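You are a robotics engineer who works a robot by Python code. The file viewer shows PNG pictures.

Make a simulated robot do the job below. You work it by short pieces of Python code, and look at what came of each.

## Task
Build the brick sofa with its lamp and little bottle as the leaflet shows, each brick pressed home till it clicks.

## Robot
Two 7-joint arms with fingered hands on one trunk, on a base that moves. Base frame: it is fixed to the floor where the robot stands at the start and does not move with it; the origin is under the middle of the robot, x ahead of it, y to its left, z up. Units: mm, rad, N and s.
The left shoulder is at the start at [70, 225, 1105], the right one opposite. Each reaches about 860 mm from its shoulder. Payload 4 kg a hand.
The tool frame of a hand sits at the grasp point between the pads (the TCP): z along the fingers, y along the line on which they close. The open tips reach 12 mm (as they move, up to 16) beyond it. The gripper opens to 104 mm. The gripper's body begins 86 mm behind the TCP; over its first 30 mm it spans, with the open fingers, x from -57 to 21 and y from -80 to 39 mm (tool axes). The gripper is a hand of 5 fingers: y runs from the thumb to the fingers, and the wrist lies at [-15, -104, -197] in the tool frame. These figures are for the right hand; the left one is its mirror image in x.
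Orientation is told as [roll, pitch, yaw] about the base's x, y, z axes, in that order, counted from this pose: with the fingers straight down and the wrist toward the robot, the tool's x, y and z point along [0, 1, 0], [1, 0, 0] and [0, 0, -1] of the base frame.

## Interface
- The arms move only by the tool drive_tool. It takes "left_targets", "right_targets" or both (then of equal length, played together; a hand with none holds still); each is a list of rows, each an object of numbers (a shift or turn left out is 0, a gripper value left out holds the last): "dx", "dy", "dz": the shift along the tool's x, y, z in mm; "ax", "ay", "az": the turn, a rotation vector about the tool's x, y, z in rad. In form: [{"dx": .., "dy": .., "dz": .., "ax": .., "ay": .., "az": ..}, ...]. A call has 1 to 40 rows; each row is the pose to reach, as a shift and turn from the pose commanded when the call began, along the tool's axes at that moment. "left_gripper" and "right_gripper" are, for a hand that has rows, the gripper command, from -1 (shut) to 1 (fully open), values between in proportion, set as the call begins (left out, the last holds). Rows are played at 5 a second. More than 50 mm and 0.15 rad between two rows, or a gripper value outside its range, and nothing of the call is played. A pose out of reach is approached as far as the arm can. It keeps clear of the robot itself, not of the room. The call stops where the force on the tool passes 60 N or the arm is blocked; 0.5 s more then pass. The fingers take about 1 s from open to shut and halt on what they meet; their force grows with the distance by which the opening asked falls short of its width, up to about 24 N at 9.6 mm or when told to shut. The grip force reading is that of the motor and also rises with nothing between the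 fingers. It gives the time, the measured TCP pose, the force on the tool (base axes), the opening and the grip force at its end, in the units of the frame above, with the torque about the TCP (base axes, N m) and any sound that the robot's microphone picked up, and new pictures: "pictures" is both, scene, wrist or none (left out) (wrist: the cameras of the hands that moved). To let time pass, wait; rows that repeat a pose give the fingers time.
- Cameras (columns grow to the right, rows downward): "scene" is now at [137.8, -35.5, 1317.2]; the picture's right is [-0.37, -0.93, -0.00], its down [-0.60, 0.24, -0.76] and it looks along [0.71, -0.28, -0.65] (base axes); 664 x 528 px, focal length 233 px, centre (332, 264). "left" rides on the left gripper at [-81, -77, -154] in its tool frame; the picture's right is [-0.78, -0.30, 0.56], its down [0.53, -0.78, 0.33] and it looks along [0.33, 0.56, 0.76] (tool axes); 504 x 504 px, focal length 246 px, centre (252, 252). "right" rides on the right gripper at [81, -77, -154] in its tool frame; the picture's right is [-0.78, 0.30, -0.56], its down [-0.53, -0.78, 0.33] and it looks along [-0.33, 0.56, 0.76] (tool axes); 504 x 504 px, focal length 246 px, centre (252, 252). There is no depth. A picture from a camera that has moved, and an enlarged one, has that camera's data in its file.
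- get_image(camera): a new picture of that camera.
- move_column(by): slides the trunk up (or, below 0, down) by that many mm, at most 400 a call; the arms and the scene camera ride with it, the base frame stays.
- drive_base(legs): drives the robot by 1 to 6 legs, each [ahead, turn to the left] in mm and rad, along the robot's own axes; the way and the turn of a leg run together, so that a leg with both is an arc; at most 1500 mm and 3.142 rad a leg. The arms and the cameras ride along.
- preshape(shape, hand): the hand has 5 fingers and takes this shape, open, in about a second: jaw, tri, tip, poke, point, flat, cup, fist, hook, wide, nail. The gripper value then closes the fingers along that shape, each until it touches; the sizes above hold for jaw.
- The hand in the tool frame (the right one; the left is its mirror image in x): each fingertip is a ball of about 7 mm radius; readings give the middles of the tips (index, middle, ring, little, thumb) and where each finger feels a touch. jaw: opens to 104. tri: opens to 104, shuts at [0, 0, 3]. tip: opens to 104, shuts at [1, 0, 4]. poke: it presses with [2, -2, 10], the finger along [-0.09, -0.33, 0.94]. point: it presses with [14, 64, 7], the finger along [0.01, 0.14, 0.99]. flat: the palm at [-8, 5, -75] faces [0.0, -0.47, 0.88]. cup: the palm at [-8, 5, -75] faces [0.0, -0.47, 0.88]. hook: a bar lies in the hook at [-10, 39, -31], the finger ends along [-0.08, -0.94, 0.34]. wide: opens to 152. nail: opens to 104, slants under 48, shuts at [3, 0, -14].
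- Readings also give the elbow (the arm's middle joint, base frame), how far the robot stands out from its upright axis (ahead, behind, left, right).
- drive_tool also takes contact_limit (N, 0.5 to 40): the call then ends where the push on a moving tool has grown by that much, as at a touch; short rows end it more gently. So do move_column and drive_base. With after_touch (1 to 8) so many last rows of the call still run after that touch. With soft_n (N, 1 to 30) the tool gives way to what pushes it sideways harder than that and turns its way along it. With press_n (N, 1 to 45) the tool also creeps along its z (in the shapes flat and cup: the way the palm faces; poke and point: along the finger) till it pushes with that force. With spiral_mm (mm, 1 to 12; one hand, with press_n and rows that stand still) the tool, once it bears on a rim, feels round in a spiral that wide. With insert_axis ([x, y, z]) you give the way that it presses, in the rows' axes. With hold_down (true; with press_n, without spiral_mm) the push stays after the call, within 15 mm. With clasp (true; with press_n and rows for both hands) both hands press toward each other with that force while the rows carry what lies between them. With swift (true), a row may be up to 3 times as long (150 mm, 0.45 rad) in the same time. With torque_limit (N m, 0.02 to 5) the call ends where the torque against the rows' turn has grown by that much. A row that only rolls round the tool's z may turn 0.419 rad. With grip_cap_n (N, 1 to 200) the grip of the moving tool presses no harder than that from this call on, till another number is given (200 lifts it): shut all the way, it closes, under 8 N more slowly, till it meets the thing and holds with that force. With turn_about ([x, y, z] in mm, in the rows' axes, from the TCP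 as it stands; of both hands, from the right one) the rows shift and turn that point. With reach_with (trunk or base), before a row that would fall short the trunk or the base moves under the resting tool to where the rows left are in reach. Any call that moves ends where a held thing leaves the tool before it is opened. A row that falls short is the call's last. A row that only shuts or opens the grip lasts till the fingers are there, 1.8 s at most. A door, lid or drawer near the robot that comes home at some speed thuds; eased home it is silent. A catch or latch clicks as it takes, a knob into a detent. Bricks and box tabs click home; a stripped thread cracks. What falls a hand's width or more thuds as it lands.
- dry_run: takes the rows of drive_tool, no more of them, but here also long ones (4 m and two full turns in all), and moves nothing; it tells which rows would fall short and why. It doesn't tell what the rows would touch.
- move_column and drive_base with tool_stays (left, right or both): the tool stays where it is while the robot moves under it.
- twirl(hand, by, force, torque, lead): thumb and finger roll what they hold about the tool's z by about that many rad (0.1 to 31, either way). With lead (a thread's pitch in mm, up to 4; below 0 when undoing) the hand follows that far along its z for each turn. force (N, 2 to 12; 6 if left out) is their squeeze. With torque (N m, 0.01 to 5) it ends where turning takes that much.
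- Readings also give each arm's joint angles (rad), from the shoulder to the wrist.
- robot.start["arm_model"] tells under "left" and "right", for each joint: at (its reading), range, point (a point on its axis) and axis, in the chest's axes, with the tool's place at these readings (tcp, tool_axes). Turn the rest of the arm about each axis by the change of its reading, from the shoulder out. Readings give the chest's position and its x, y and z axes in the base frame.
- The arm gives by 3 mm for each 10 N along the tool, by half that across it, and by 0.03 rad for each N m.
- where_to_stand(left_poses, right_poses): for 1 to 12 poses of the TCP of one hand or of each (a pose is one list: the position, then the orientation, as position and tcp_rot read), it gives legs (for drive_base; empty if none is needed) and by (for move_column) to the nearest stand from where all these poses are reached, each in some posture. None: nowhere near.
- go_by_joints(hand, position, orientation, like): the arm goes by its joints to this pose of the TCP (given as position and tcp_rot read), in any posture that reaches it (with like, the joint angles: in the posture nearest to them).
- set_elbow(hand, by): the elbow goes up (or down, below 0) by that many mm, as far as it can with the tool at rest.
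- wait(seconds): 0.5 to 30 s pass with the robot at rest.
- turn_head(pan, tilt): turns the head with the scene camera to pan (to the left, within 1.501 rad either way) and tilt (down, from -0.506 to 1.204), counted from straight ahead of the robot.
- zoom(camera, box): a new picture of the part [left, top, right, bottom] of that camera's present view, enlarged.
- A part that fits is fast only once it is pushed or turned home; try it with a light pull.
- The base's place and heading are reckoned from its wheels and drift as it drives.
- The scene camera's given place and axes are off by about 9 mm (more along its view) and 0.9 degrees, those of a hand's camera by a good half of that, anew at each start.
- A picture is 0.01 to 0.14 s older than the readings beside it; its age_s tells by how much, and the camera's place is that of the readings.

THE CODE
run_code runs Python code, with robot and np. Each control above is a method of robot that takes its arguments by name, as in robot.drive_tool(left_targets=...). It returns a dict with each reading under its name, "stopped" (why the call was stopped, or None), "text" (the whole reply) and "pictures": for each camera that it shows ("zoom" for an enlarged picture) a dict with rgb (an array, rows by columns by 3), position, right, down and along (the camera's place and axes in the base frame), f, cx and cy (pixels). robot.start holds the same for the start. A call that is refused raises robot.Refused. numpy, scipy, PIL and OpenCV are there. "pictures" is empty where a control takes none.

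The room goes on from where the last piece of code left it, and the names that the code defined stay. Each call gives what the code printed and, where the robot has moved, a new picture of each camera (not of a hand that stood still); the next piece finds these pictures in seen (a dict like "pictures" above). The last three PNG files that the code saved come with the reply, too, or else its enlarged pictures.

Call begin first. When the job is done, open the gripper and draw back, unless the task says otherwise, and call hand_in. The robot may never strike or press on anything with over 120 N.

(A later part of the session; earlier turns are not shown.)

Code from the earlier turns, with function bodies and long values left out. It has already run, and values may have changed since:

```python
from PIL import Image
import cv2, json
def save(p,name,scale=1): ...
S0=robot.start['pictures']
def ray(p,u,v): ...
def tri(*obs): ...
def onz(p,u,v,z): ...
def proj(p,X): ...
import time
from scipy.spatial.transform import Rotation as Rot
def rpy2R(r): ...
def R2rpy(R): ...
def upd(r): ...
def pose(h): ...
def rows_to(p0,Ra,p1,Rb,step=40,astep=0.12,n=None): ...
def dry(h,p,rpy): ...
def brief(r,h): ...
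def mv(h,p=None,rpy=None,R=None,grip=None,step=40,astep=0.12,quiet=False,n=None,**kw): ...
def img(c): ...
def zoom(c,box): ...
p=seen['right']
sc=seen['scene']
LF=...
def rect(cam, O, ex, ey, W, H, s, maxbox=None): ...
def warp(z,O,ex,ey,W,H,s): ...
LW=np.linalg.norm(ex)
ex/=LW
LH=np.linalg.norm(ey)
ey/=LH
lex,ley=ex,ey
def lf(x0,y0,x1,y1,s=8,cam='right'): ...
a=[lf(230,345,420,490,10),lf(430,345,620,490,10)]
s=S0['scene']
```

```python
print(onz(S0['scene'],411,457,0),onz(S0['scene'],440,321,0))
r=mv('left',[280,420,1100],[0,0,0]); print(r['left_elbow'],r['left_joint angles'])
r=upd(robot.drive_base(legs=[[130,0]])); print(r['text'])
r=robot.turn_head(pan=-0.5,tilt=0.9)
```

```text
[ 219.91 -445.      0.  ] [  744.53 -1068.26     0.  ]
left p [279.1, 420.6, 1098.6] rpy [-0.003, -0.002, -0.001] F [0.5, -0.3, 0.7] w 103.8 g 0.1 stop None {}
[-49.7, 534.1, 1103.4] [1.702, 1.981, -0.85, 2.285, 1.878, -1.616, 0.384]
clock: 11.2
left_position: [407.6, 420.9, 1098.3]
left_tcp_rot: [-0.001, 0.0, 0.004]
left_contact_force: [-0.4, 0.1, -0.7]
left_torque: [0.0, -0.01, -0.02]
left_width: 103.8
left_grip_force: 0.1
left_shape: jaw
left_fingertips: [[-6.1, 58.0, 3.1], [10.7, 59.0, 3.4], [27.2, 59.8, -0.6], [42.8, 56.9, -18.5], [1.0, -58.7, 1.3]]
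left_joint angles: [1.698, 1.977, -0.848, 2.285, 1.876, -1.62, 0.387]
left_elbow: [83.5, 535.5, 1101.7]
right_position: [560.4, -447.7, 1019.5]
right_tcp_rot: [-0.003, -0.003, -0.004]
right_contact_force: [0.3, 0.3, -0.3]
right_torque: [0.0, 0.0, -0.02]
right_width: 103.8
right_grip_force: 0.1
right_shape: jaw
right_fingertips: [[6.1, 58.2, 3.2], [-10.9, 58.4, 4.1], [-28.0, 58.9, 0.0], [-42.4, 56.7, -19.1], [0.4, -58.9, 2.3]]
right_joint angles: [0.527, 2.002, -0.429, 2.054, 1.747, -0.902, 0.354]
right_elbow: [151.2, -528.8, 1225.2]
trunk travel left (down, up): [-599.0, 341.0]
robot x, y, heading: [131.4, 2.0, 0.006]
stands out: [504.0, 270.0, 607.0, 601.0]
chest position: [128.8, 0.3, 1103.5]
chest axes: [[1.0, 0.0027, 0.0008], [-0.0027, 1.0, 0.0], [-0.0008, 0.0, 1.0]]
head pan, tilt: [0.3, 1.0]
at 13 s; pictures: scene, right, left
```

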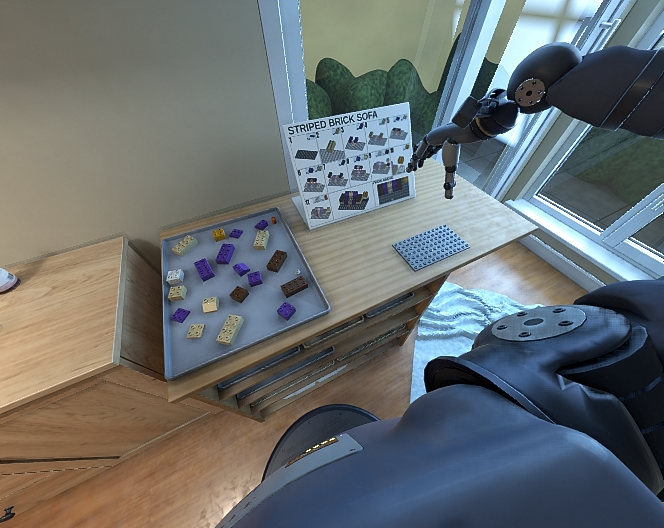

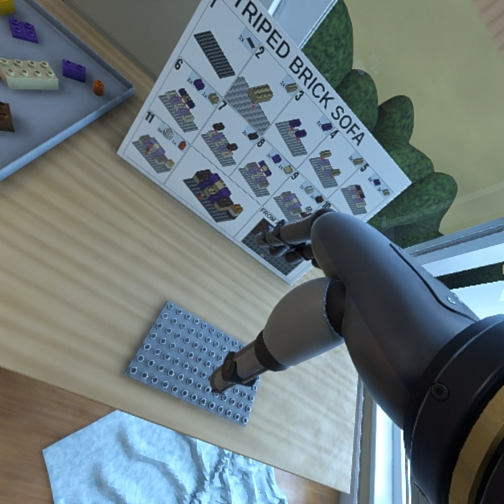

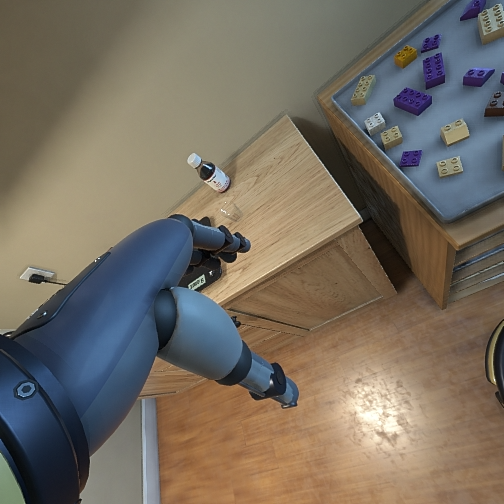

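```python
sc=r['pictures']['scene']; SC1=sc
B0={}
for n,uv in dict(tan4a=(184,244),yel=(220,233),pplA=(235,233),psl1=(261,225),orange=(274,220),tan4b=(260,239),pur4a=(226,253),pur4b=(204,268),white=(175,275),tan2=(177,292),pplB=(180,315),tanpl=(196,331),tansl=(210,303),tan4c=(230,328),br2=(239,293),psl2=(240,269),pur2a=(254,277),br4a=(277,260),wr=(298,272),br4b=(294,285),pur2b=(285,311)).items():
    B0[n]=onz(sc,*uv,795); print(n,B0[n])
ims=[]
for sh in ['tri','tip','nail']:
    r=upd(robot.preshape(shape=sh,hand='right')); print(sh,r['right_fingertips'],r['right_width'])
    for g in (-0.35,):
        r=mv('right',grip=g,n=5,quiet=True); print(g,r['right_fingertips'],r['right_width'],r['right_position'])
        t=time.time(); z=zoom('right',[170,170,400,400]); print(time.time()-t); z2=zoom('scene',[395,110,515,205])
        ims.append(np.vstack([z['rgb'],cv2.resize(z2['rgb'],(504,400))]))
Image.fromarray(np.hstack(ims)).save('a.png')
```

```text
tan4a [882.39 119.34 795.  ]
yel [879.05  15.51 795.  ]
pplA [856.92 -25.24 795.  ]
psl1 [ 853.89 -107.17  795.  ]
orange [ 856.95 -151.77  795.  ]
tan4b [794.91 -85.17 795.  ]
pur4a [787.01  17.94 795.  ]
pur4b [760.59  83.04 795.  ]
white [772.97 155.08 795.  ]
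tan2 [713.59 156.38 795.  ]
pplB [642.26 157.32 795.  ]
tanpl [583.08 130.4  795.  ]
tansl [641.5   89.18 795.  ]
tan4c [553.72  61.5  795.  ]
br2 [636.02  19.68 795.  ]
psl2 [710.34  -2.33 795.  ]
pur2a [666.17 -27.94 795.  ]
br4a [ 692.41 -101.71  795.  ]
wr [ 625.77 -136.81  795.  ]
br4b [ 592.25 -111.18  795.  ]
pur2b [534.03 -63.71 795.  ]
tri [[7.1, 57.8, 2.6], [-9.2, 58.8, 4.5], [-25.0, -6.9, -49.4], [-37.0, -8.3, -56.7], [0.4, -58.9, 2.3]] 102.1
-0.35 [[9.8, 22.3, 3.3], [-8.7, 24.2, 4.0], [-25.0, -6.3, -55.2], [-36.3, -9.6, -61.9], [-0.1, -24.5, 3.5]] 33.3 [561.5, -447.1, 1020.1]
1.5685832500457764
tip [[0.3, 58.6, 2.1], [-9.0, -3.5, -45.4], [-25.0, -6.3, -55.2], [-36.3, -9.6, -61.9], [0.0, -59.4, 1.9]] 92.4
-0.35 [[0.5, 23.4, 4.2], [-9.1, -3.9, -47.0], [-25.7, -6.3, -56.7], [-36.6, -7.9, -62.3], [0.0, -24.8, 2.8]] 34.4 [561.5, -447.1, 1020.1]
1.2977890968322754
nail [[0.3, 55.0, 3.0], [-9.1, -3.9, -47.0], [-25.7, -6.3, -56.7], [-36.6, -7.9, -62.3], [0.5, -58.3, 1.6]] 93.7
-0.35 [[1.9, 24.7, -14.2], [-8.8, -4.0, -47.4], [-25.0, -6.4, -55.9], [-35.7, -8.0, -62.5], [1.1, -24.7, -15.3]] 34.0 [561.5, -447.1, 1020.1]
1.5983216762542725
at 23 s; pictures: scene, right, a.png
```

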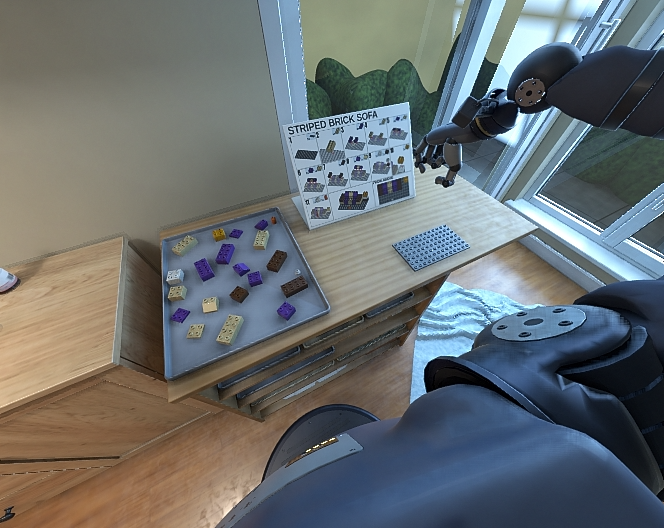

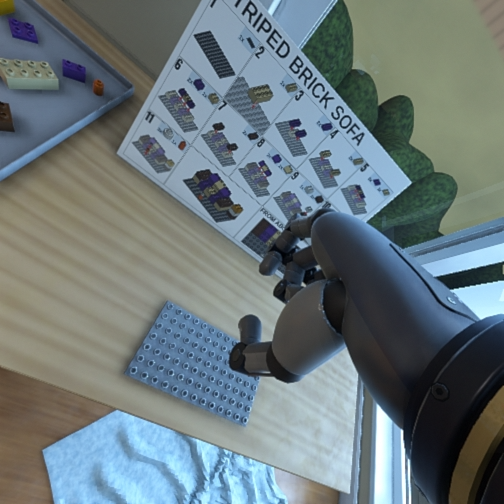

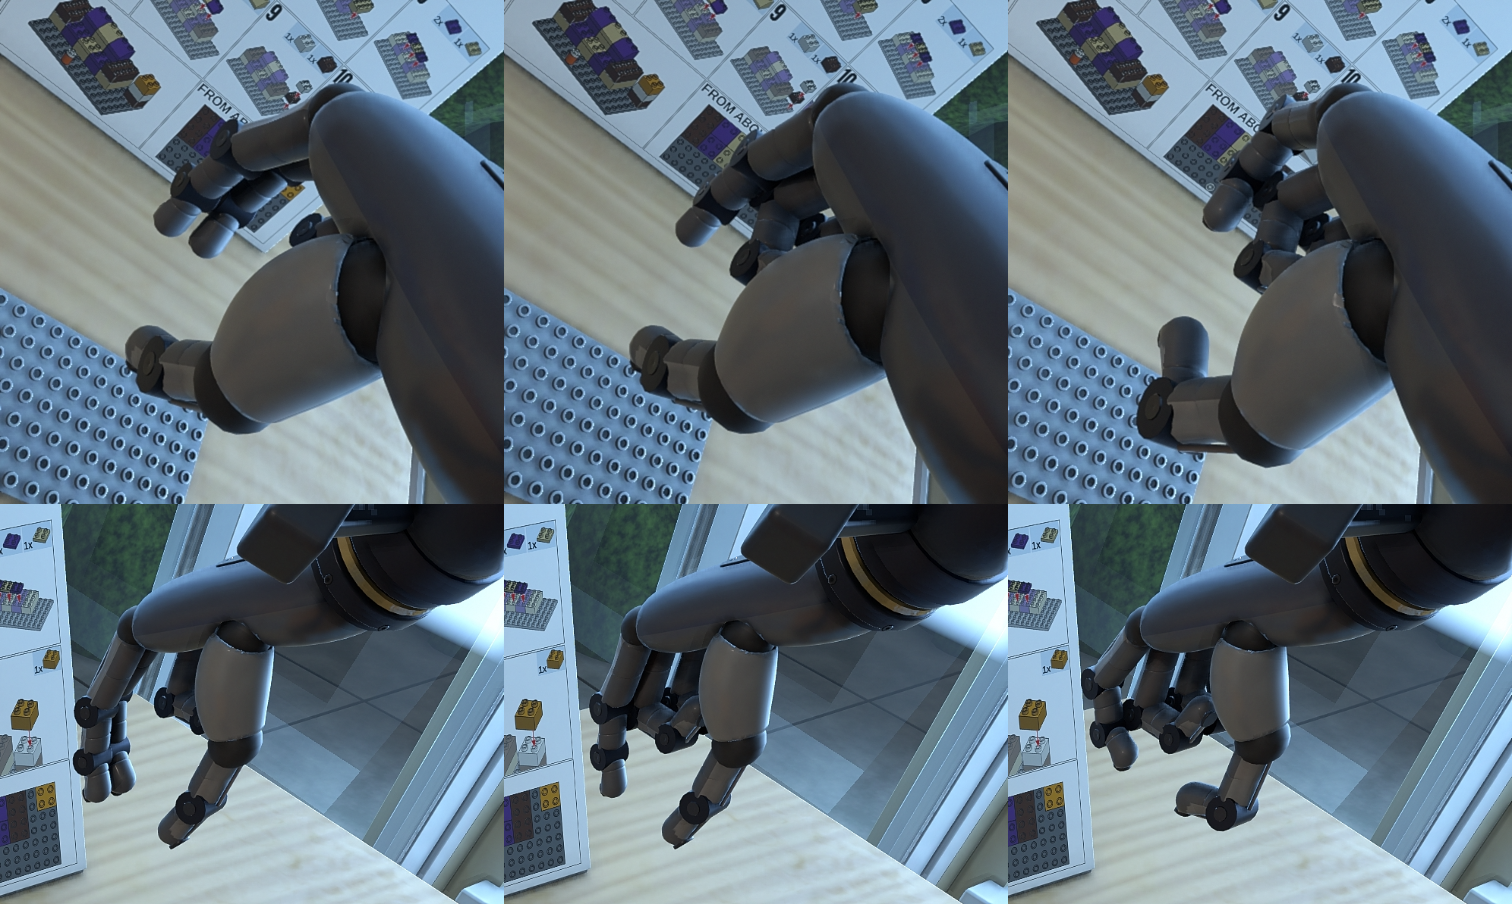

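```python
r=upd(robot.preshape(shape='tri',hand='right'))
r=mv('right',[540,-600,860],[0,0,0],grip=0.3)
z=zoom('right',[130,170,250,290]); save(z,'a.png',2)
for k in ('tan4a','white','orange','yel'):
    for yaw in (0,0.5,1.0):
        print(k,yaw,dry('right',np.r_[B0[k][:2],795],[0,0,yaw])['text'].split('\n')[0])
```

```text
right p [539.6, -599.9, 861.4] rpy [-0.003, -0.003, -0.004] F [0.1, 0.6, 0.0] w 67.6 g 0.0 stop None {}
tan4a 0 right hand would fall short: row 4 (row 4: the arm is stretched; short by 37.0 mm and 0.0 rad; no clear posture reaches the last pose from here; it does with the base 100.0 mm ahead and 0.0 to the left; with reach_with the robot looks for a place from which the rows are in reach)
tan4a 0.5 right hand would fall short: row 4 (row 4: the arm is stretched; short by 31.0 mm and 0.017 rad; no clear posture reaches the last pose from here; it does with the base 100.0 mm ahead and 0.0 to the left; with reach_with the robot looks for a place from which the rows are in reach)
tan4a 1.0 right hand would fall short: row 4 (row 4: the arm is stretched; short by 58.0 mm and 0.087 rad; no clear posture reaches the last pose from here; it does with the base 100.0 mm ahead and 0.0 to the left and the trunk moved by -150.0; with reach_with the robot looks for a place from which the rows are in reach)
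white 0 every row is in reach
white 0.5 every row is in reach
white 1.0 every row is in reach
orange 0 every row is in reach
orange 0.5 every row is in reach
orange 1.0 every row is in reach
yel 0 every row is in reach
yel 0.5 every row is in reach
yel 1.0 right hand would fall short: row 4 (row 4: the arm is stretched; short by 21.0 mm and 0.035 rad; no clear posture reaches the last pose from here; it does with the base 100.0 mm ahead and 0.0 to the left; it does with the tool turned by [0.122, -0.506, 0.0] rad about the base axes; with reach_with the robot looks for a place from which the rows are in reach)
at 26 s; pictures: scene, right, a.png
```

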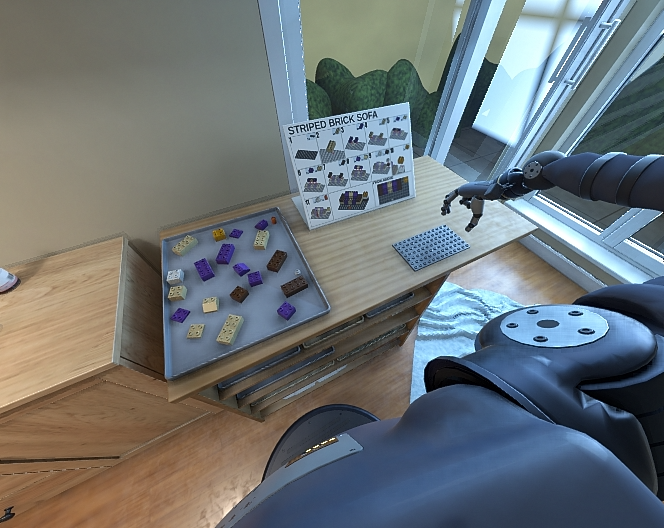

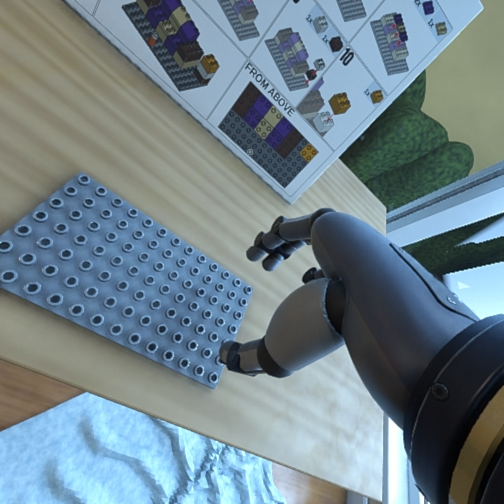

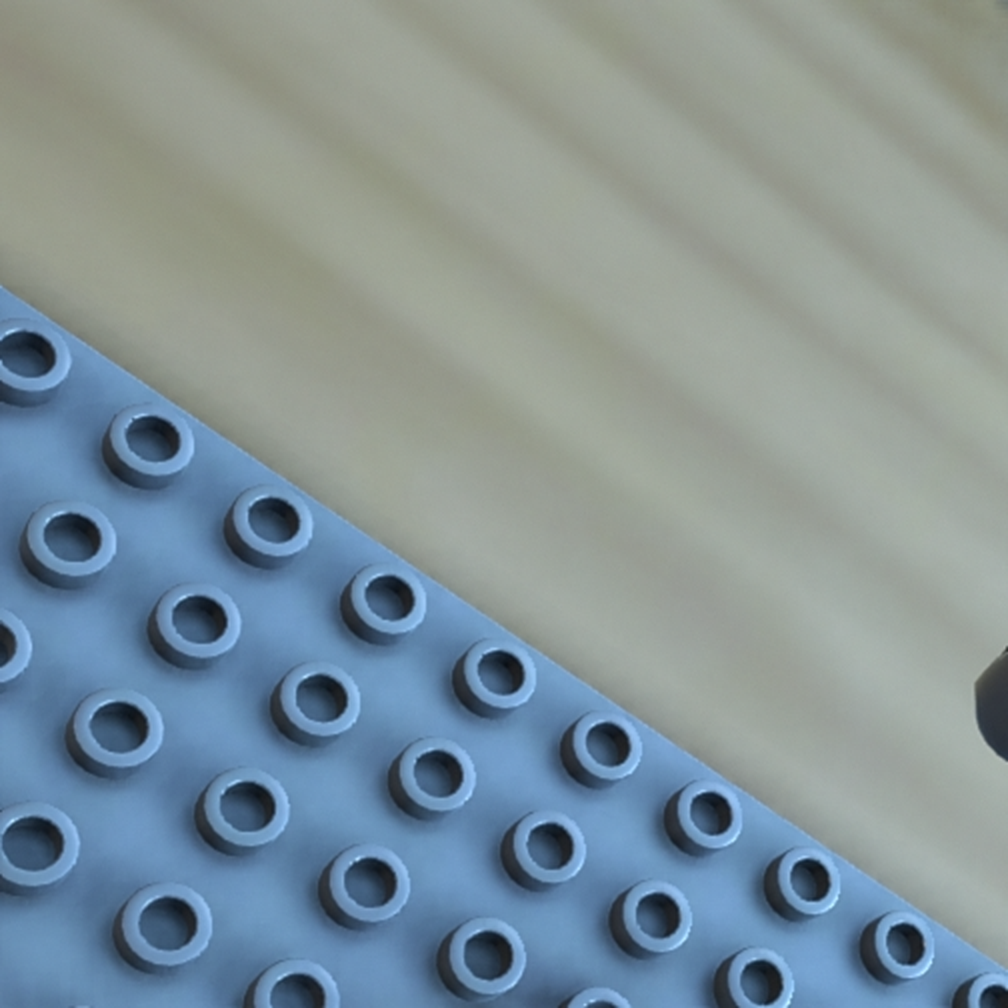

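```python
r=mv('right',[520,-560,960],[0,0,0])
r=upd(robot.drive_base(legs=[[30,0],[0,0.15]])); print(r['stopped'],r['robot x, y, heading'],r['right_position'],r['right_tcp_rot'],r['chest position'])
for k in ('tan4a','yel'):
    for yaw in (-0.7,0,0.5,1.0):
        print(k,yaw,dry('right',np.r_[B0[k][:2],795],[0,0,yaw])['text'].split('\n')[0])
for p in ([560,-450,800],[560,-630,800],[490,-520,800]):
    for yaw in (-0.07,1.5,-1.64):
        print(p,yaw,dry('right',p,[0,0,yaw])['text'].split('\n')[0])
```

```text
right p [519.3, -562.2, 959.5] rpy [0.003, 0.004, 0.007] F [0.2, -0.3, -0.3] w 67.6 g 0.0 stop None {}
None [161.8, 1.9, 0.159] [631.8, -494.7, 959.1] [0.003, 0.005, 0.164] [159.6, 0.8, 1105.2]
tan4a -0.7 right hand would fall short: row 4 (row 4: the arm would meet the robot's body; short by 24.0 mm and 0.035 rad; no clear posture reaches the last pose from here; it does with the base 100.0 mm ahead and 0.0 to the left; it does with the tool turned by [0.401, -0.332, 0.0] rad about the base axes; with reach_with the robot looks for a place from which the rows are in reach)
tan4a 0 every row is in reach
tan4a 0.5 every row is in reach
tan4a 1.0 every row is in reach
yel -0.7 every row is in reach
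yel 0 every row is in reach
yel 0.5 every row is in reach
yel 1.0 every row is in reach
[560, -450, 800] -0.07 every row is in reach
[560, -450, 800] 1.5 every row is in reach
[560, -450, 800] -1.64 every row is in reach
[560, -630, 800] -0.07 every row is in reach
[560, -630, 800] 1.5 every row is in reach
[560, -630, 800] -1.64 every row is in reach
[490, -520, 800] -0.07 every row is in reach
[490, -520, 800] 1.5 every row is in reach
[490, -520, 800] -1.64 every row is in reach
at 30 s; pictures: scene, right, left
```

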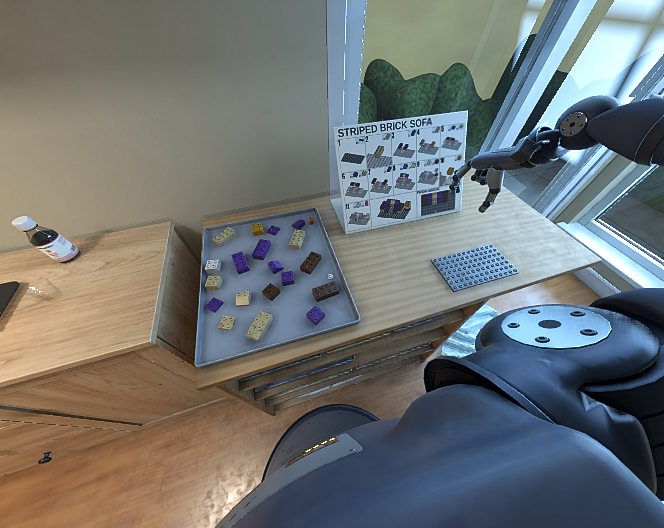

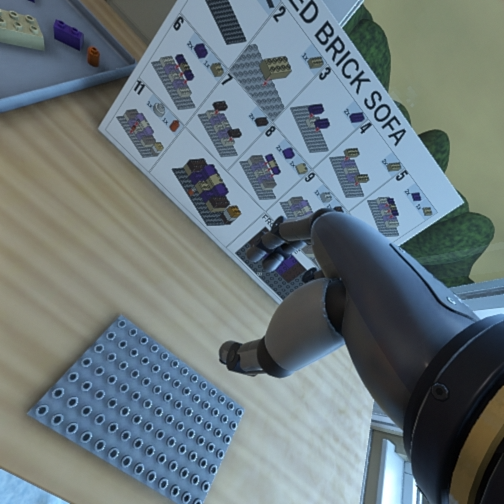

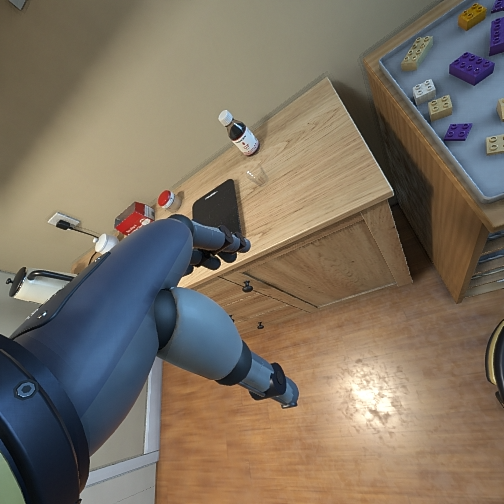

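```python
PC=onz(seen['right'],138,408,783); print(PC)
def zoom_on(cam,X,margin=6,pic=None):
    p=pic or img(cam)
    uv=proj(p,np.array(X)); lo=uv.min(0)-margin; hi=uv.max(0)+margin
    hh,ww=p['rgb'].shape[:2]
    lo=np.clip(lo,0,[ww-10,hh-10]);hi=np.clip(hi,10,[ww,hh])
    return zoom(cam,[lo[0],lo[1],hi[0],hi[1]])
corn=np.array([[PC[0]+a,PC[1]+b,783] for a in(-62,62) for b in (-108,108)])
CAL=[]
poses=[([540,-600,900],[0,0,0]),([540,-610,840],[0,0,-0.1]),([600,-600,860],[0,0,0.6]),([620,-540,880],[0,0,1.2]),([560,-600,900],[0,0.3,0.3]),([540,-590,880],[0.3,0,0]),([540,-590,880],[-0.25,0.1,0]),([500,-590,880],[0,0,-0.6]),([560,-590,860],[0,-0.25,0])]
for p,a in poses:
    r=mv('right',p,a,grip=0.6)
    r=upd(robot.wait(seconds=0.5)); 
    z=zoom_on('right',corn)
    CAL.append(dict(z=z,p=np.array(r['right_position']),rpy=np.array(r['right_tcp_rot']),q=r['right_joint angles']))
    print(r['right_position'],r['right_tcp_rot'])
ims=[cv2.resize(c['z']['rgb'],(400,400)) for c in CAL]
Image.fromarray(np.vstack([np.hstack(ims[i*3:i*3+3]) for i in range(3)])).save('a.png')
```

```text
[ 535.74 -513.42  783.  ]
right p [539.7, -600.9, 900.4] rpy [-0.001, -0.001, 0.004] F [-0.3, -0.5, 0.9] w 83.7 g 0.1 stop None {}
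[541.1, -599.3, 900.4] [-0.002, 0.001, 0.003]
right p [537.7, -609.7, 839.5] rpy [0.004, 0.002, -0.106] F [-1.2, 0.3, -0.3] w 83.7 g 0.0 stop None {}
[537.5, -609.6, 839.8] [0.002, 0.002, -0.104]
right p [600.5, -601.2, 859.9] rpy [-0.004, -0.005, 0.599] F [0.4, 0.3, -0.1] w 83.7 g 0.1 stop None {}
[600.3, -601.2, 860.0] [-0.002, -0.003, 0.601]
right p [622.0, -539.8, 879.6] rpy [-0.003, 0.001, 1.204] F [0.8, 0.5, 0.3] w 83.7 g 0.0 stop None {}
[621.9, -539.8, 879.5] [-0.004, -0.002, 1.2]
right p [558.7, -598.9, 903.9] rpy [0.001, 0.31, 0.305] F [0.3, 0.0, 0.1] w 83.7 g 0.1 stop None {}
[558.5, -598.7, 903.5] [0.002, 0.308, 0.305]
right p [542.6, -590.4, 875.9] rpy [0.294, -0.004, -0.005] F [0.3, -0.2, 0.2] w 83.7 g 0.0 stop None {}
[542.8, -590.5, 876.1] [0.292, -0.004, -0.003]
right p [538.6, -589.1, 881.7] rpy [-0.247, 0.101, 0.0] F [0.6, 0.3, 0.6] w 83.7 g 0.1 stop None {}
[537.2, -590.0, 881.8] [-0.245, 0.101, 0.002]
right p [499.7, -590.0, 880.7] rpy [-0.001, -0.002, -0.604] F [-0.6, 0.4, 0.6] w 83.7 g 0.0 stop None {}
[499.9, -590.2, 880.3] [-0.004, 0.001, -0.604]
right p [558.7, -588.5, 858.7] rpy [0.006, -0.25, 0.002] F [0.7, 0.4, 0.2] w 83.7 g 0.1 stop None {}
[558.9, -588.8, 858.4] [0.005, -0.25, 0.0]
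at 47 s; pictures: scene, right, a.png
```

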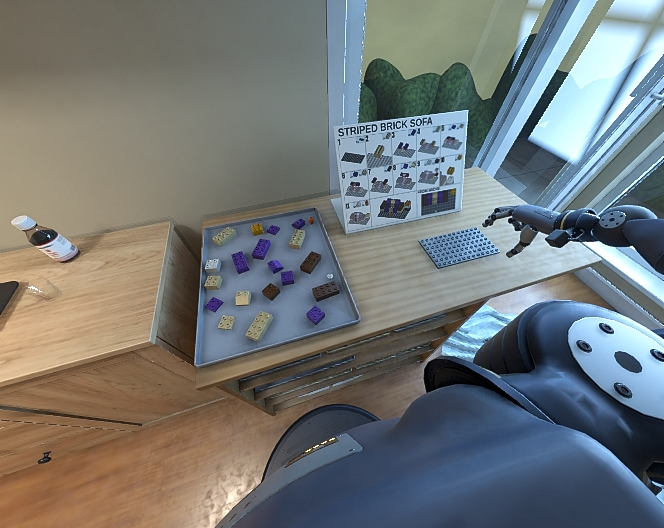

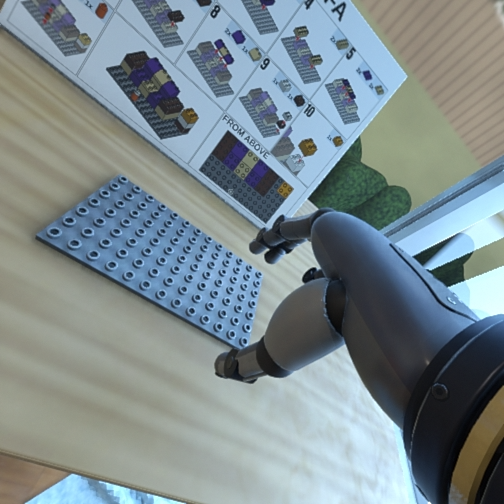

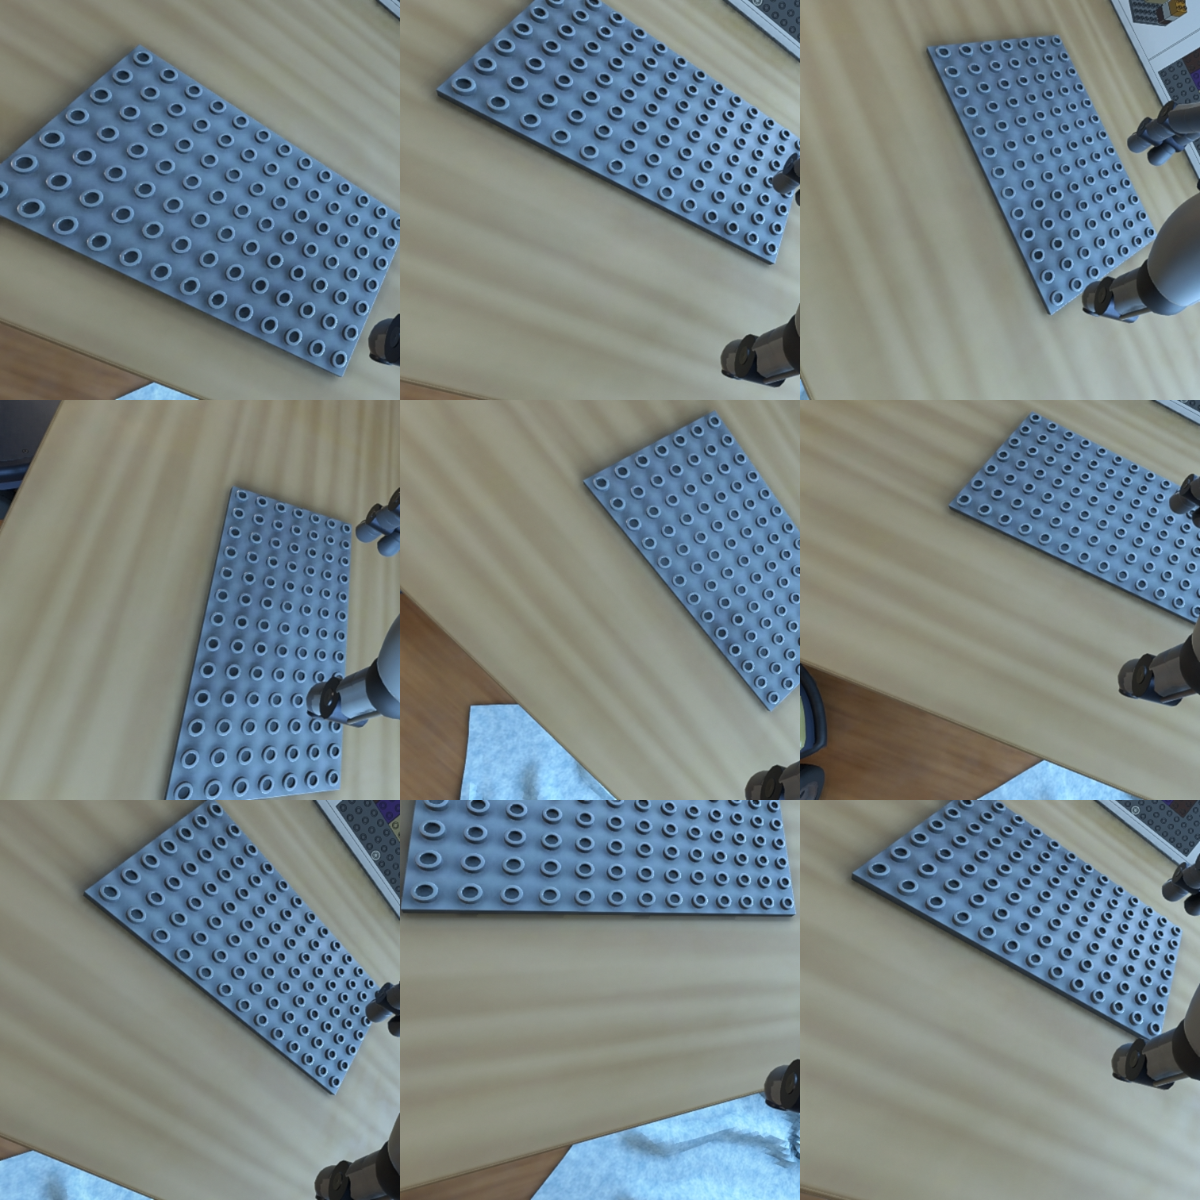

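```python
def top(z,x0,x1,y0,y1,zz,s):
    # top view: up = +x, left = +y
    return warp(z,np.array([x1,y1,zz],float),np.array([0,-1.,0]),np.array([-1.,0,0]),y1-y0,x1-x0,s)
ims=[top(c['z'],430,700,-680,-380,785,1.4) for c in CAL]
Image.fromarray(np.vstack([np.hstack(ims[i*3:i*3+3]) for i in range(3)])).save('a.png')
print([c['q'] for c in CAL])
z=zoom('scene',[400,190,560,320]); save(z,'b.png',1.5)
```

```text
[[1.002, 2.196, -1.417, 1.758, 2.164, -0.609, -0.513], [0.974, 2.135, -1.567, 1.747, 2.119, -0.408, -0.429], [1.309, 1.847, -1.564, 1.316, 2.321, -1.045, -1.218], [1.34, 1.67, -1.464, 1.234, 2.285, -1.426, -1.564], [1.192, 1.929, -1.304, 1.531, 1.887, -1.199, -0.572], [1.393, 2.103, -1.646, 1.559, 2.276, -0.89, -0.579], [1.018, 2.178, -1.405, 1.943, 1.511, -0.63, -0.019], [1.101, 2.309, -1.515, 2.066, 1.211, -0.646, 0.827], [1.529, 2.225, -1.805, 1.808, 1.988, -0.469, -0.571]]
at 47 s; pictures: a.png, b.png
```

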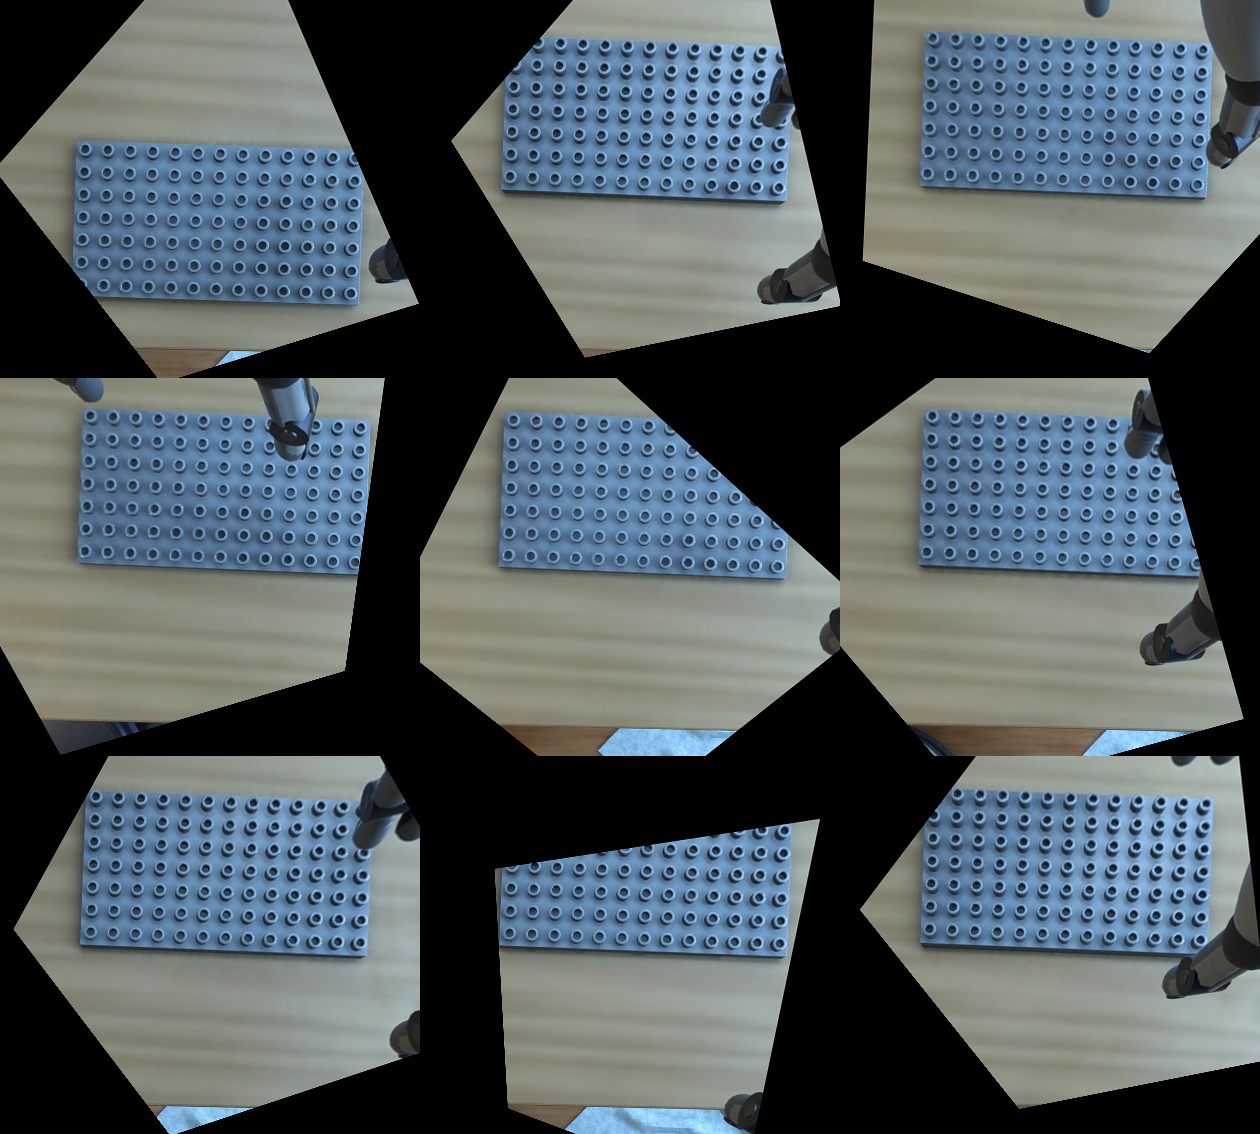

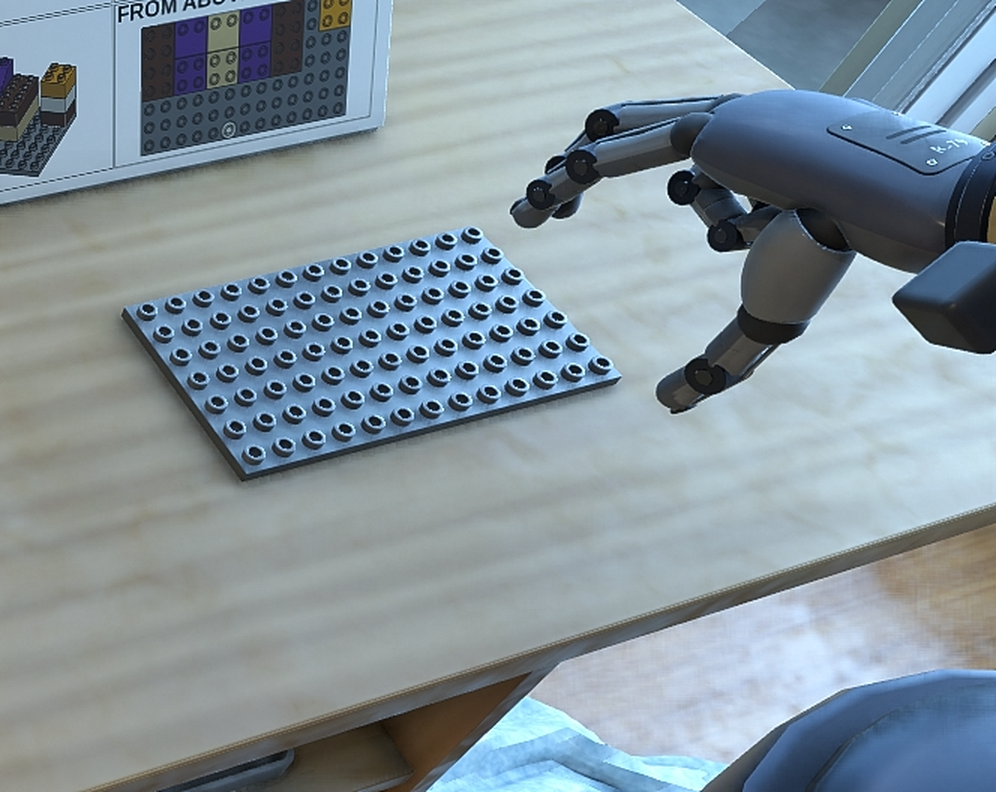

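```python
from scipy.optimize import least_squares
from scipy import ndimage as ndi
P=16.0
def T_(R,t):
    T=np.eye(4);T[:3,:3]=R;T[:3,3]=t;return T
def v2T(v): return T_(Rot.from_rotvec(v[3:6]).as_matrix(),v[:3])
def T2v(T): return np.r_[T[:3,3],Rot.from_matrix(T[:3,:3]).as_rotvec()]
def camT(z):
    R=np.array([z['right'],z['down'],z['along']]).T; U,_,V=np.linalg.svd(R); return T_(U@V,z['position'])
def app(T,X): return np.asarray(X)@T[:3,:3].T+T[:3,3]
def pj(z,Xc): return np.stack([z['cx']+z['f']*Xc[...,0]/Xc[...,2],z['cy']+z['f']*Xc[...,1]/Xc[...,2]],-1)
def gray(z):
    if 'g' not in z: z['g']=np.log(np.asarray(z['rgb']).astype(np.float32).mean(2)+8)
    return z['g']
def samp(g,uv):
    return ndi.map_coordinates(g,[uv[...,1]-.5,uv[...,0]-.5],order=1,mode='constant',cval=np.nan)
RI,RO=2.9,4.7
def ringkern(s,ri=None,ro=None):
    ri=ri or RI; ro=ro or RO
    n=int(6.5*s); yy,xx=np.mgrid[-n:n+1,-n:n+1]/s; rr=np.hypot(xx,yy); sg=0.35
    k=(rr-ri)/sg*np.exp(-(rr-ri)**2/2/sg**2)/ri - 0.6*(rr-ro)/sg*np.exp(-(rr-ro)**2/2/sg**2)/ro
    k-=k.mean(); return (k/np.abs(k).sum()).astype(np.float32)
def findring(z,Tco,c,rng=3.0,s=6):
    # Tco: object->camera ; c: stud-top centre in object frame; returns pixel, score, offset
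    K=ringkern(s); n=K.shape[0]//2; m=n+int(rng*s)
    yy,xx=np.mgrid[-m:m+1,-m:m+1]/s
    X=np.stack([c[0]+xx,c[1]+yy,np.full_like(xx,c[2])],-1)
    pa=samp(gray(z),pj(z,app(Tco,X)))
    if np.isnan(pa[m-n:m+n+1,m-n:m+n+1]).any(): return None
    pa=np.where(np.isnan(pa),np.nanmean(pa),pa).astype(np.float32)
    sc=cv2.matchTemplate(pa,K,cv2.TM_CCORR); nc=cv2.matchTemplate(pa,K,cv2.TM_CCOEFF_NORMED)
    i,j=np.unravel_index(sc.argmax(),sc.shape)
    if min(i,j)==0 or max(i,j)==sc.shape[0]-1: return None
    sub=lambda a,b,c_: 0.5*(a-c_)/(a-2*b+c_)
    d=np.array([j+sub(*sc[i,j-1:j+2])-(m-n),i+sub(*sc[i-1:i+2,j])-(m-n)])/s
    return pj(z,app(Tco,np.array([c[0]+d[0],c[1]+d[1],c[2]]))),float(nc[i,j]),d
# plate frame: origin at plate centre at stud-top height, x toward back, y to left
def stud(col,row): return np.array([(4-row)*P,(7-col)*P,0.])   # col 1..13 from left, row 1..7 from back
PST=np.array([stud(c,r_) for c in range(1,14) for r_ in range(1,8)])
def pnp(z,Tco,X,uv,fs=0.7):
    f=lambda v:(pj(z,app(Tco@v2T(v),X))-uv).ravel()
    s=least_squares(f,np.zeros(6),loss='cauchy',f_scale=fs,x_scale=[1,1,1,.01,.01,.01])
    return Tco@v2T(s.x),np.linalg.norm(f(s.x).reshape(-1,2),axis=1)
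def fitplate(z,Tco,studs=PST,rngs=(6,2),thr=0.4):
    for rng in rngs:
        X=[];uv=[]
        for c in studs:
            o=findring(z,Tco,c,rng)
            if o and o[1]>thr: X.append(c);uv.append(o[0])
        X=np.array(X);uv=np.array(uv)
        Tco,e=pnp(z,Tco,X,uv)
    return Tco,X,uv,e
inv=np.linalg.inv
def Tyaw(p,yaw): return T_(Rot.from_euler('z',yaw).as_matrix(),p)
for i,c in enumerate(CAL):
    Tp=Tyaw([700-(223 if i==0 else 115)/1.4,-380-(220 if i==0 else 226)/1.4,785],-0.035)
    Tc=camT(c['z']); Tco,X,uv,e=fitplate(c['z'],inv(Tc)@Tp)
    c.update(Tco=Tco,X=X,uv=uv,e=e)
    v=T2v(Tc@Tco); print(len(X),np.median(e).round(2),(e>1).sum(),v[:3],np.round(v[3:]*1000,1),c['z']['f'])
```

```text
85 0.06 0 [ 541.43 -535.82  786.52] [  2.3  -3.8 -32.6] 533.2
40 0.04 0 [ 617.8  -542.35  785.53] [ -0.6  -4.6 -41.6] 464.0
51 0.05 0 [ 619.68 -541.32  786.27] [  6.   -0.9 -39.2] 407.9
75 0.05 0 [ 619.99 -539.65  786.33] [  5.9  -0.8 -40.3] 443.1
69 0.05 0 [ 617.22 -541.39  786.19] [  6.5  -1.6 -40.5] 499.5
41 0.04 0 [ 619.   -540.9   787.05] [  3.3  -2.7 -40.3] 460.2
28 0.04 0 [ 618.   -542.73  786.18] [  3.4  -1.6 -39.4] 455.5
34 0.04 0 [ 617.17 -541.9   786.74] [ -0.5  -2.3 -39.1] 527.3
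19 0.04 0 [ 619.29 -542.45  787.23] [  0.7  -4.7 -40.3] 451.0
at 47 s; pictures: none, as the robot has not moved
```

```python
for i,c in enumerate(CAL):
    c['Tco'],c['X'],c['uv'],c['e']=fitplate(c['z'],c['Tco'],rngs=(1.5,),thr=0.2); print(len(c['X']),np.median(c['e']).round(2),(c['e']>0.5).sum(),end=' | ')
print()
def handT(c): return T_(rpy2R(c['rpy']),c['p'])
for c in CAL[:4]: print(T2v(inv(handT(c))@camT(c['z'])).round(4).tolist())
def calib(CC,fitscale=True):
    def f(x):
        D=v2T(x[:6]); Tp=Tyaw(x[6:9],x[9]); out=[]
        for c in CC:
            T=c['Tco'].copy(); T[:3,3]*=(1+x[10]) if fitscale else 1
            Tc=camT(c['z'])
            # error expressed at the tool
            Th=handT(c); Thv=Tp@inv(T)@inv(D)@inv(Tc)@Th
            e=T2v(inv(Th)@Thv); out.append(np.r_[e[:3],e[3:]*250])
        return np.r_[np.ravel(out),x[10]*1e-3]
    s=least_squares(f,np.r_[np.zeros(6),618,-541,786,-0.04,0],x_scale=[1,1,1,.01,.01,.01,1,1,1,.01,.01])
    return s.x,f(s.x)[:-1].reshape(-1,6)
for fs in (True,False):
    x,e=calib(CAL[1:],fs); print(x[:3],x[3:6]*1000,x[6:9],x[9]*1000,x[10]*100); print(e)
```

```text
87 0.06 0 | 83 0.05 0 | 91 0.05 0 | 85 0.05 0 | 71 0.05 0 | 75 0.06 0 | 88 0.05 0 | 54 0.05 0 | 88 0.06 0 | 
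[79.6221, -77.0149, -154.4826, -0.6711, 0.6735, 2.5041]
[80.3922, -77.8413, -154.0841, -0.6765, 0.6708, 2.5071]
[79.698, -75.3811, -155.8866, -0.6733, 0.6706, 2.5078]
[81.189, -77.0948, -155.7805, -0.6741, 0.6712, 2.5068]
[ 0.95 -2.81 -6.56] [-8.15  1.65  3.62] [ 618.5  -541.03  788.47] -47.9330345403408 1.6181781577177152
[[-0.15  0.38 -0.42  0.19  0.47 -0.36]
 [ 0.14 -0.31  0.06  0.06 -0.41  0.14]
 [ 0.18 -0.03  0.09  0.41  0.13 -0.06]
 [-0.17  0.12 -0.75 -0.14 -0.37  0.25]
 [-0.02 -0.43  0.62 -0.61 -0.08  0.04]
 [ 0.02 -0.08 -0.48  0.07  0.16 -0.08]
 [-0.4   0.16  0.28 -0.23  0.35  0.15]
 [ 0.39  0.2   0.59  0.26 -0.25 -0.08]]
[ 0.3  -3.07 -4.21] [-7.79  1.43  3.1 ] [ 617.43 -540.66  790.31] -47.247508145844236 0.0
[[ 0.05  0.38 -0.94  0.19  0.47 -0.37]
 [ 0.42 -0.32 -0.13  0.06 -0.41  0.14]
 [ 0.1  -0.23  0.21  0.41  0.13 -0.06]
 [-0.2   0.28 -0.36 -0.15 -0.42  0.26]
 [-0.09 -0.37  1.04 -0.57 -0.08  0.04]
 [-0.26  0.   -0.6   0.03  0.15 -0.08]
 [-0.27  0.11  0.41 -0.23  0.36  0.15]
 [ 0.26  0.15  0.36  0.26 -0.21 -0.08]]
at 47 s; pictures: none, as the robot has not moved
```

```python
x,e=calib(CAL[1:],False); DT=v2T(x[:6]); TP=Tyaw(x[6:9],x[9])
def camW(z): return camT(z)@DT
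def fix(z):
    T=camW(z); d=dict(z); d.update(position=T[:3,3],right=T[:3,0],down=T[:3,1],along=T[:3,2]); return d
r=mv('right',[560,-450,930],[0,0,0.2])
r=mv('right',[640,-130,930],[0,0,0.3]); print(r['right_elbow'],r['right_joint angles'])
SV=[img('right')]
r=mv('right',[780,-80,930],[0,0,0.3]); print(r['right_elbow'],r['right_joint angles'])
SV.append(img('right'))
for i,z in enumerate(SV): Image.fromarray(top(fix(z),480,940,-200,220,803,2)).save('ab'[i]+'.png')
```

```text
right p [561.3, -451.2, 932.2] rpy [-0.004, 0.004, 0.198] F [0.7, 0.5, 0.1] w 83.7 g 0.1 stop None {}
right p [640.4, -125.8, 930.6] rpy [-0.003, -0.001, 0.299] F [-0.1, 0.0, -0.1] w 83.7 g 0.1 stop None {}
[473.7, -458.4, 1047.1] [1.157, 1.068, -1.019, 2.356, 0.993, -1.517, 1.033]
right p [778.2, -84.6, 931.8] rpy [0.002, -0.003, 0.302] F [0.0, 0.4, -0.8] w 83.7 g 0.0 stop None {}
[533.5, -385.4, 1036.8] [1.258, 0.777, -1.082, 1.815, 0.949, -1.415, 0.782]
at 52 s; pictures: scene, right, a.png, b.png
```

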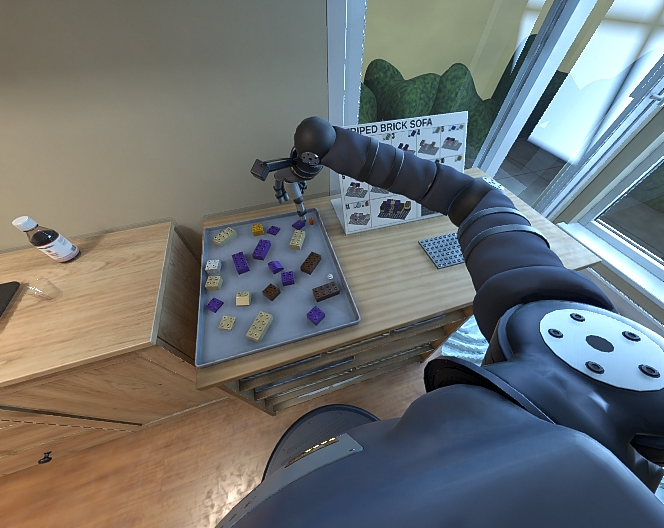

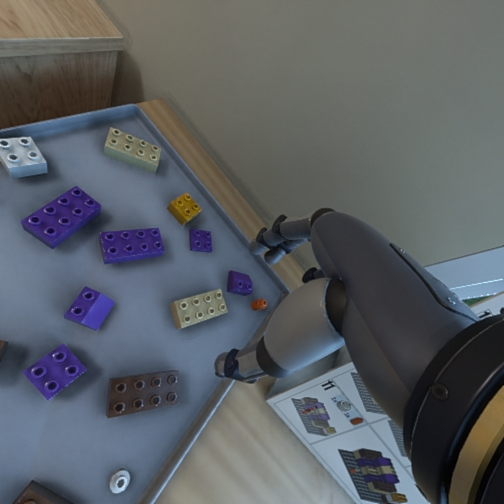

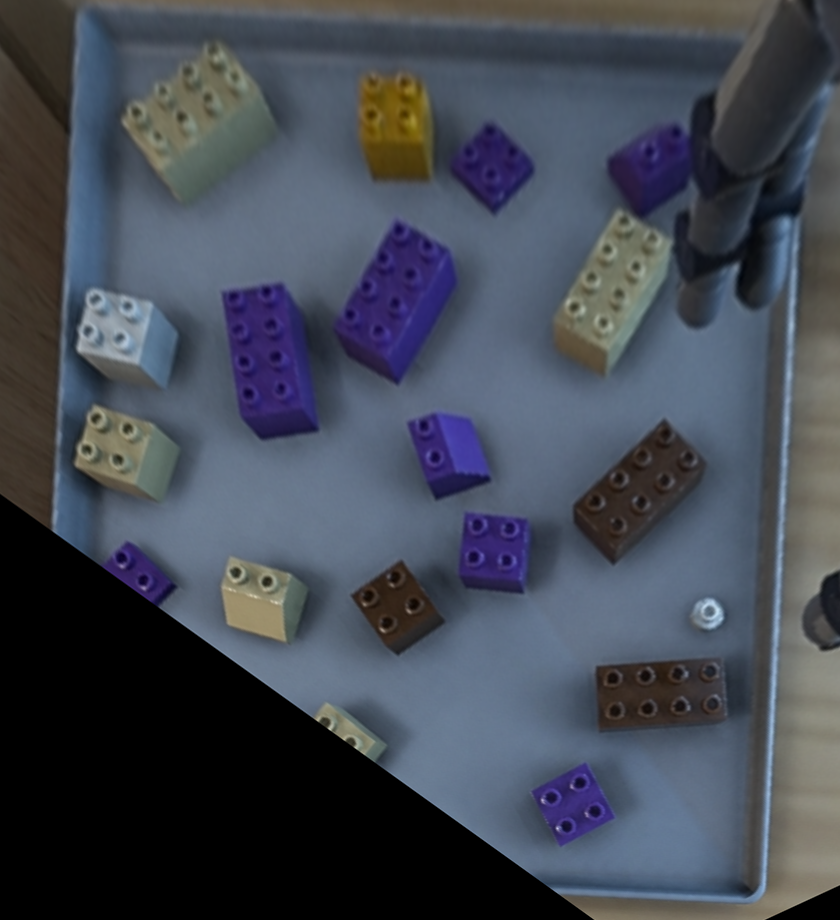

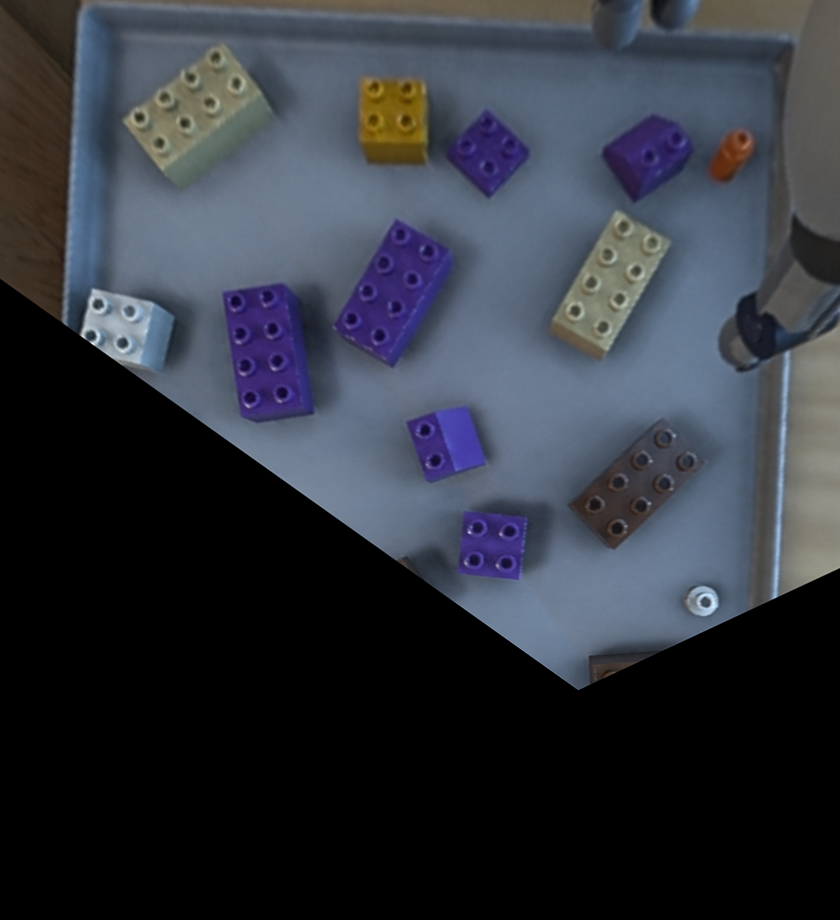

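```python
def uvb(u,v): return [940-v/2,220-u/2]
BR=dict(tan4a=(uvb(188,100),-0.91,'24'),yel=(uvb(391,104),0,'22'),tan4b=(uvb(614,277),-0.53,'24'),pur4a=(uvb(390,285),-0.53,'24'),pur4b=(uvb(259,347),0.145,'24'),br4a=(uvb(641,483),-0.815,'24'),br4b=(uvb(662,692),1.63,'24'),tan4c=([554,63],-0.55,'24'))
r=mv('right',[640,-20,900],[0,0,0.0])
print(dry('right',[554,63,860],[0,0,-0.55])['text'])
r=mv('right',[554,50,870],[0,0,-0.5]); print(r['right_elbow'],r['right_joint angles'])
c=np.array([554,63,800]); box=np.array([[a,b,d] for a in(-45,45) for b in (-45,45) for d in (-15,8)])
z=zoom_on('right',c+box,0); save(z,'a.png',2); Image.fromarray(top(fix(z),500,610,10,120,805.5,6)).save('b.png')
```

```text
right p [640.8, -19.0, 897.3] rpy [0.003, -0.007, 0.004] F [0.9, 0.3, 0.0] w 83.7 g 0.0 stop None {}
every row is in reach
right fingertips at the last pose, as now bent (base frame): [[600.0, 46.0, 858.0], [591.0, 30.0, 858.0], [535.0, 46.0, 918.0], [529.0, 37.0, 925.0], [512.0, 90.0, 860.0]]
right p [553.3, 50.6, 874.3] rpy [-0.004, 0.006, -0.502] F [-1.0, 0.4, -0.3] w 83.7 g 0.0 stop None {}
[592.1, -186.0, 1105.5] [1.567, 0.152, -1.702, 2.091, 1.162, -2.005, 2.546]
at 55 s; pictures: scene, right, a.png, b.png
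```

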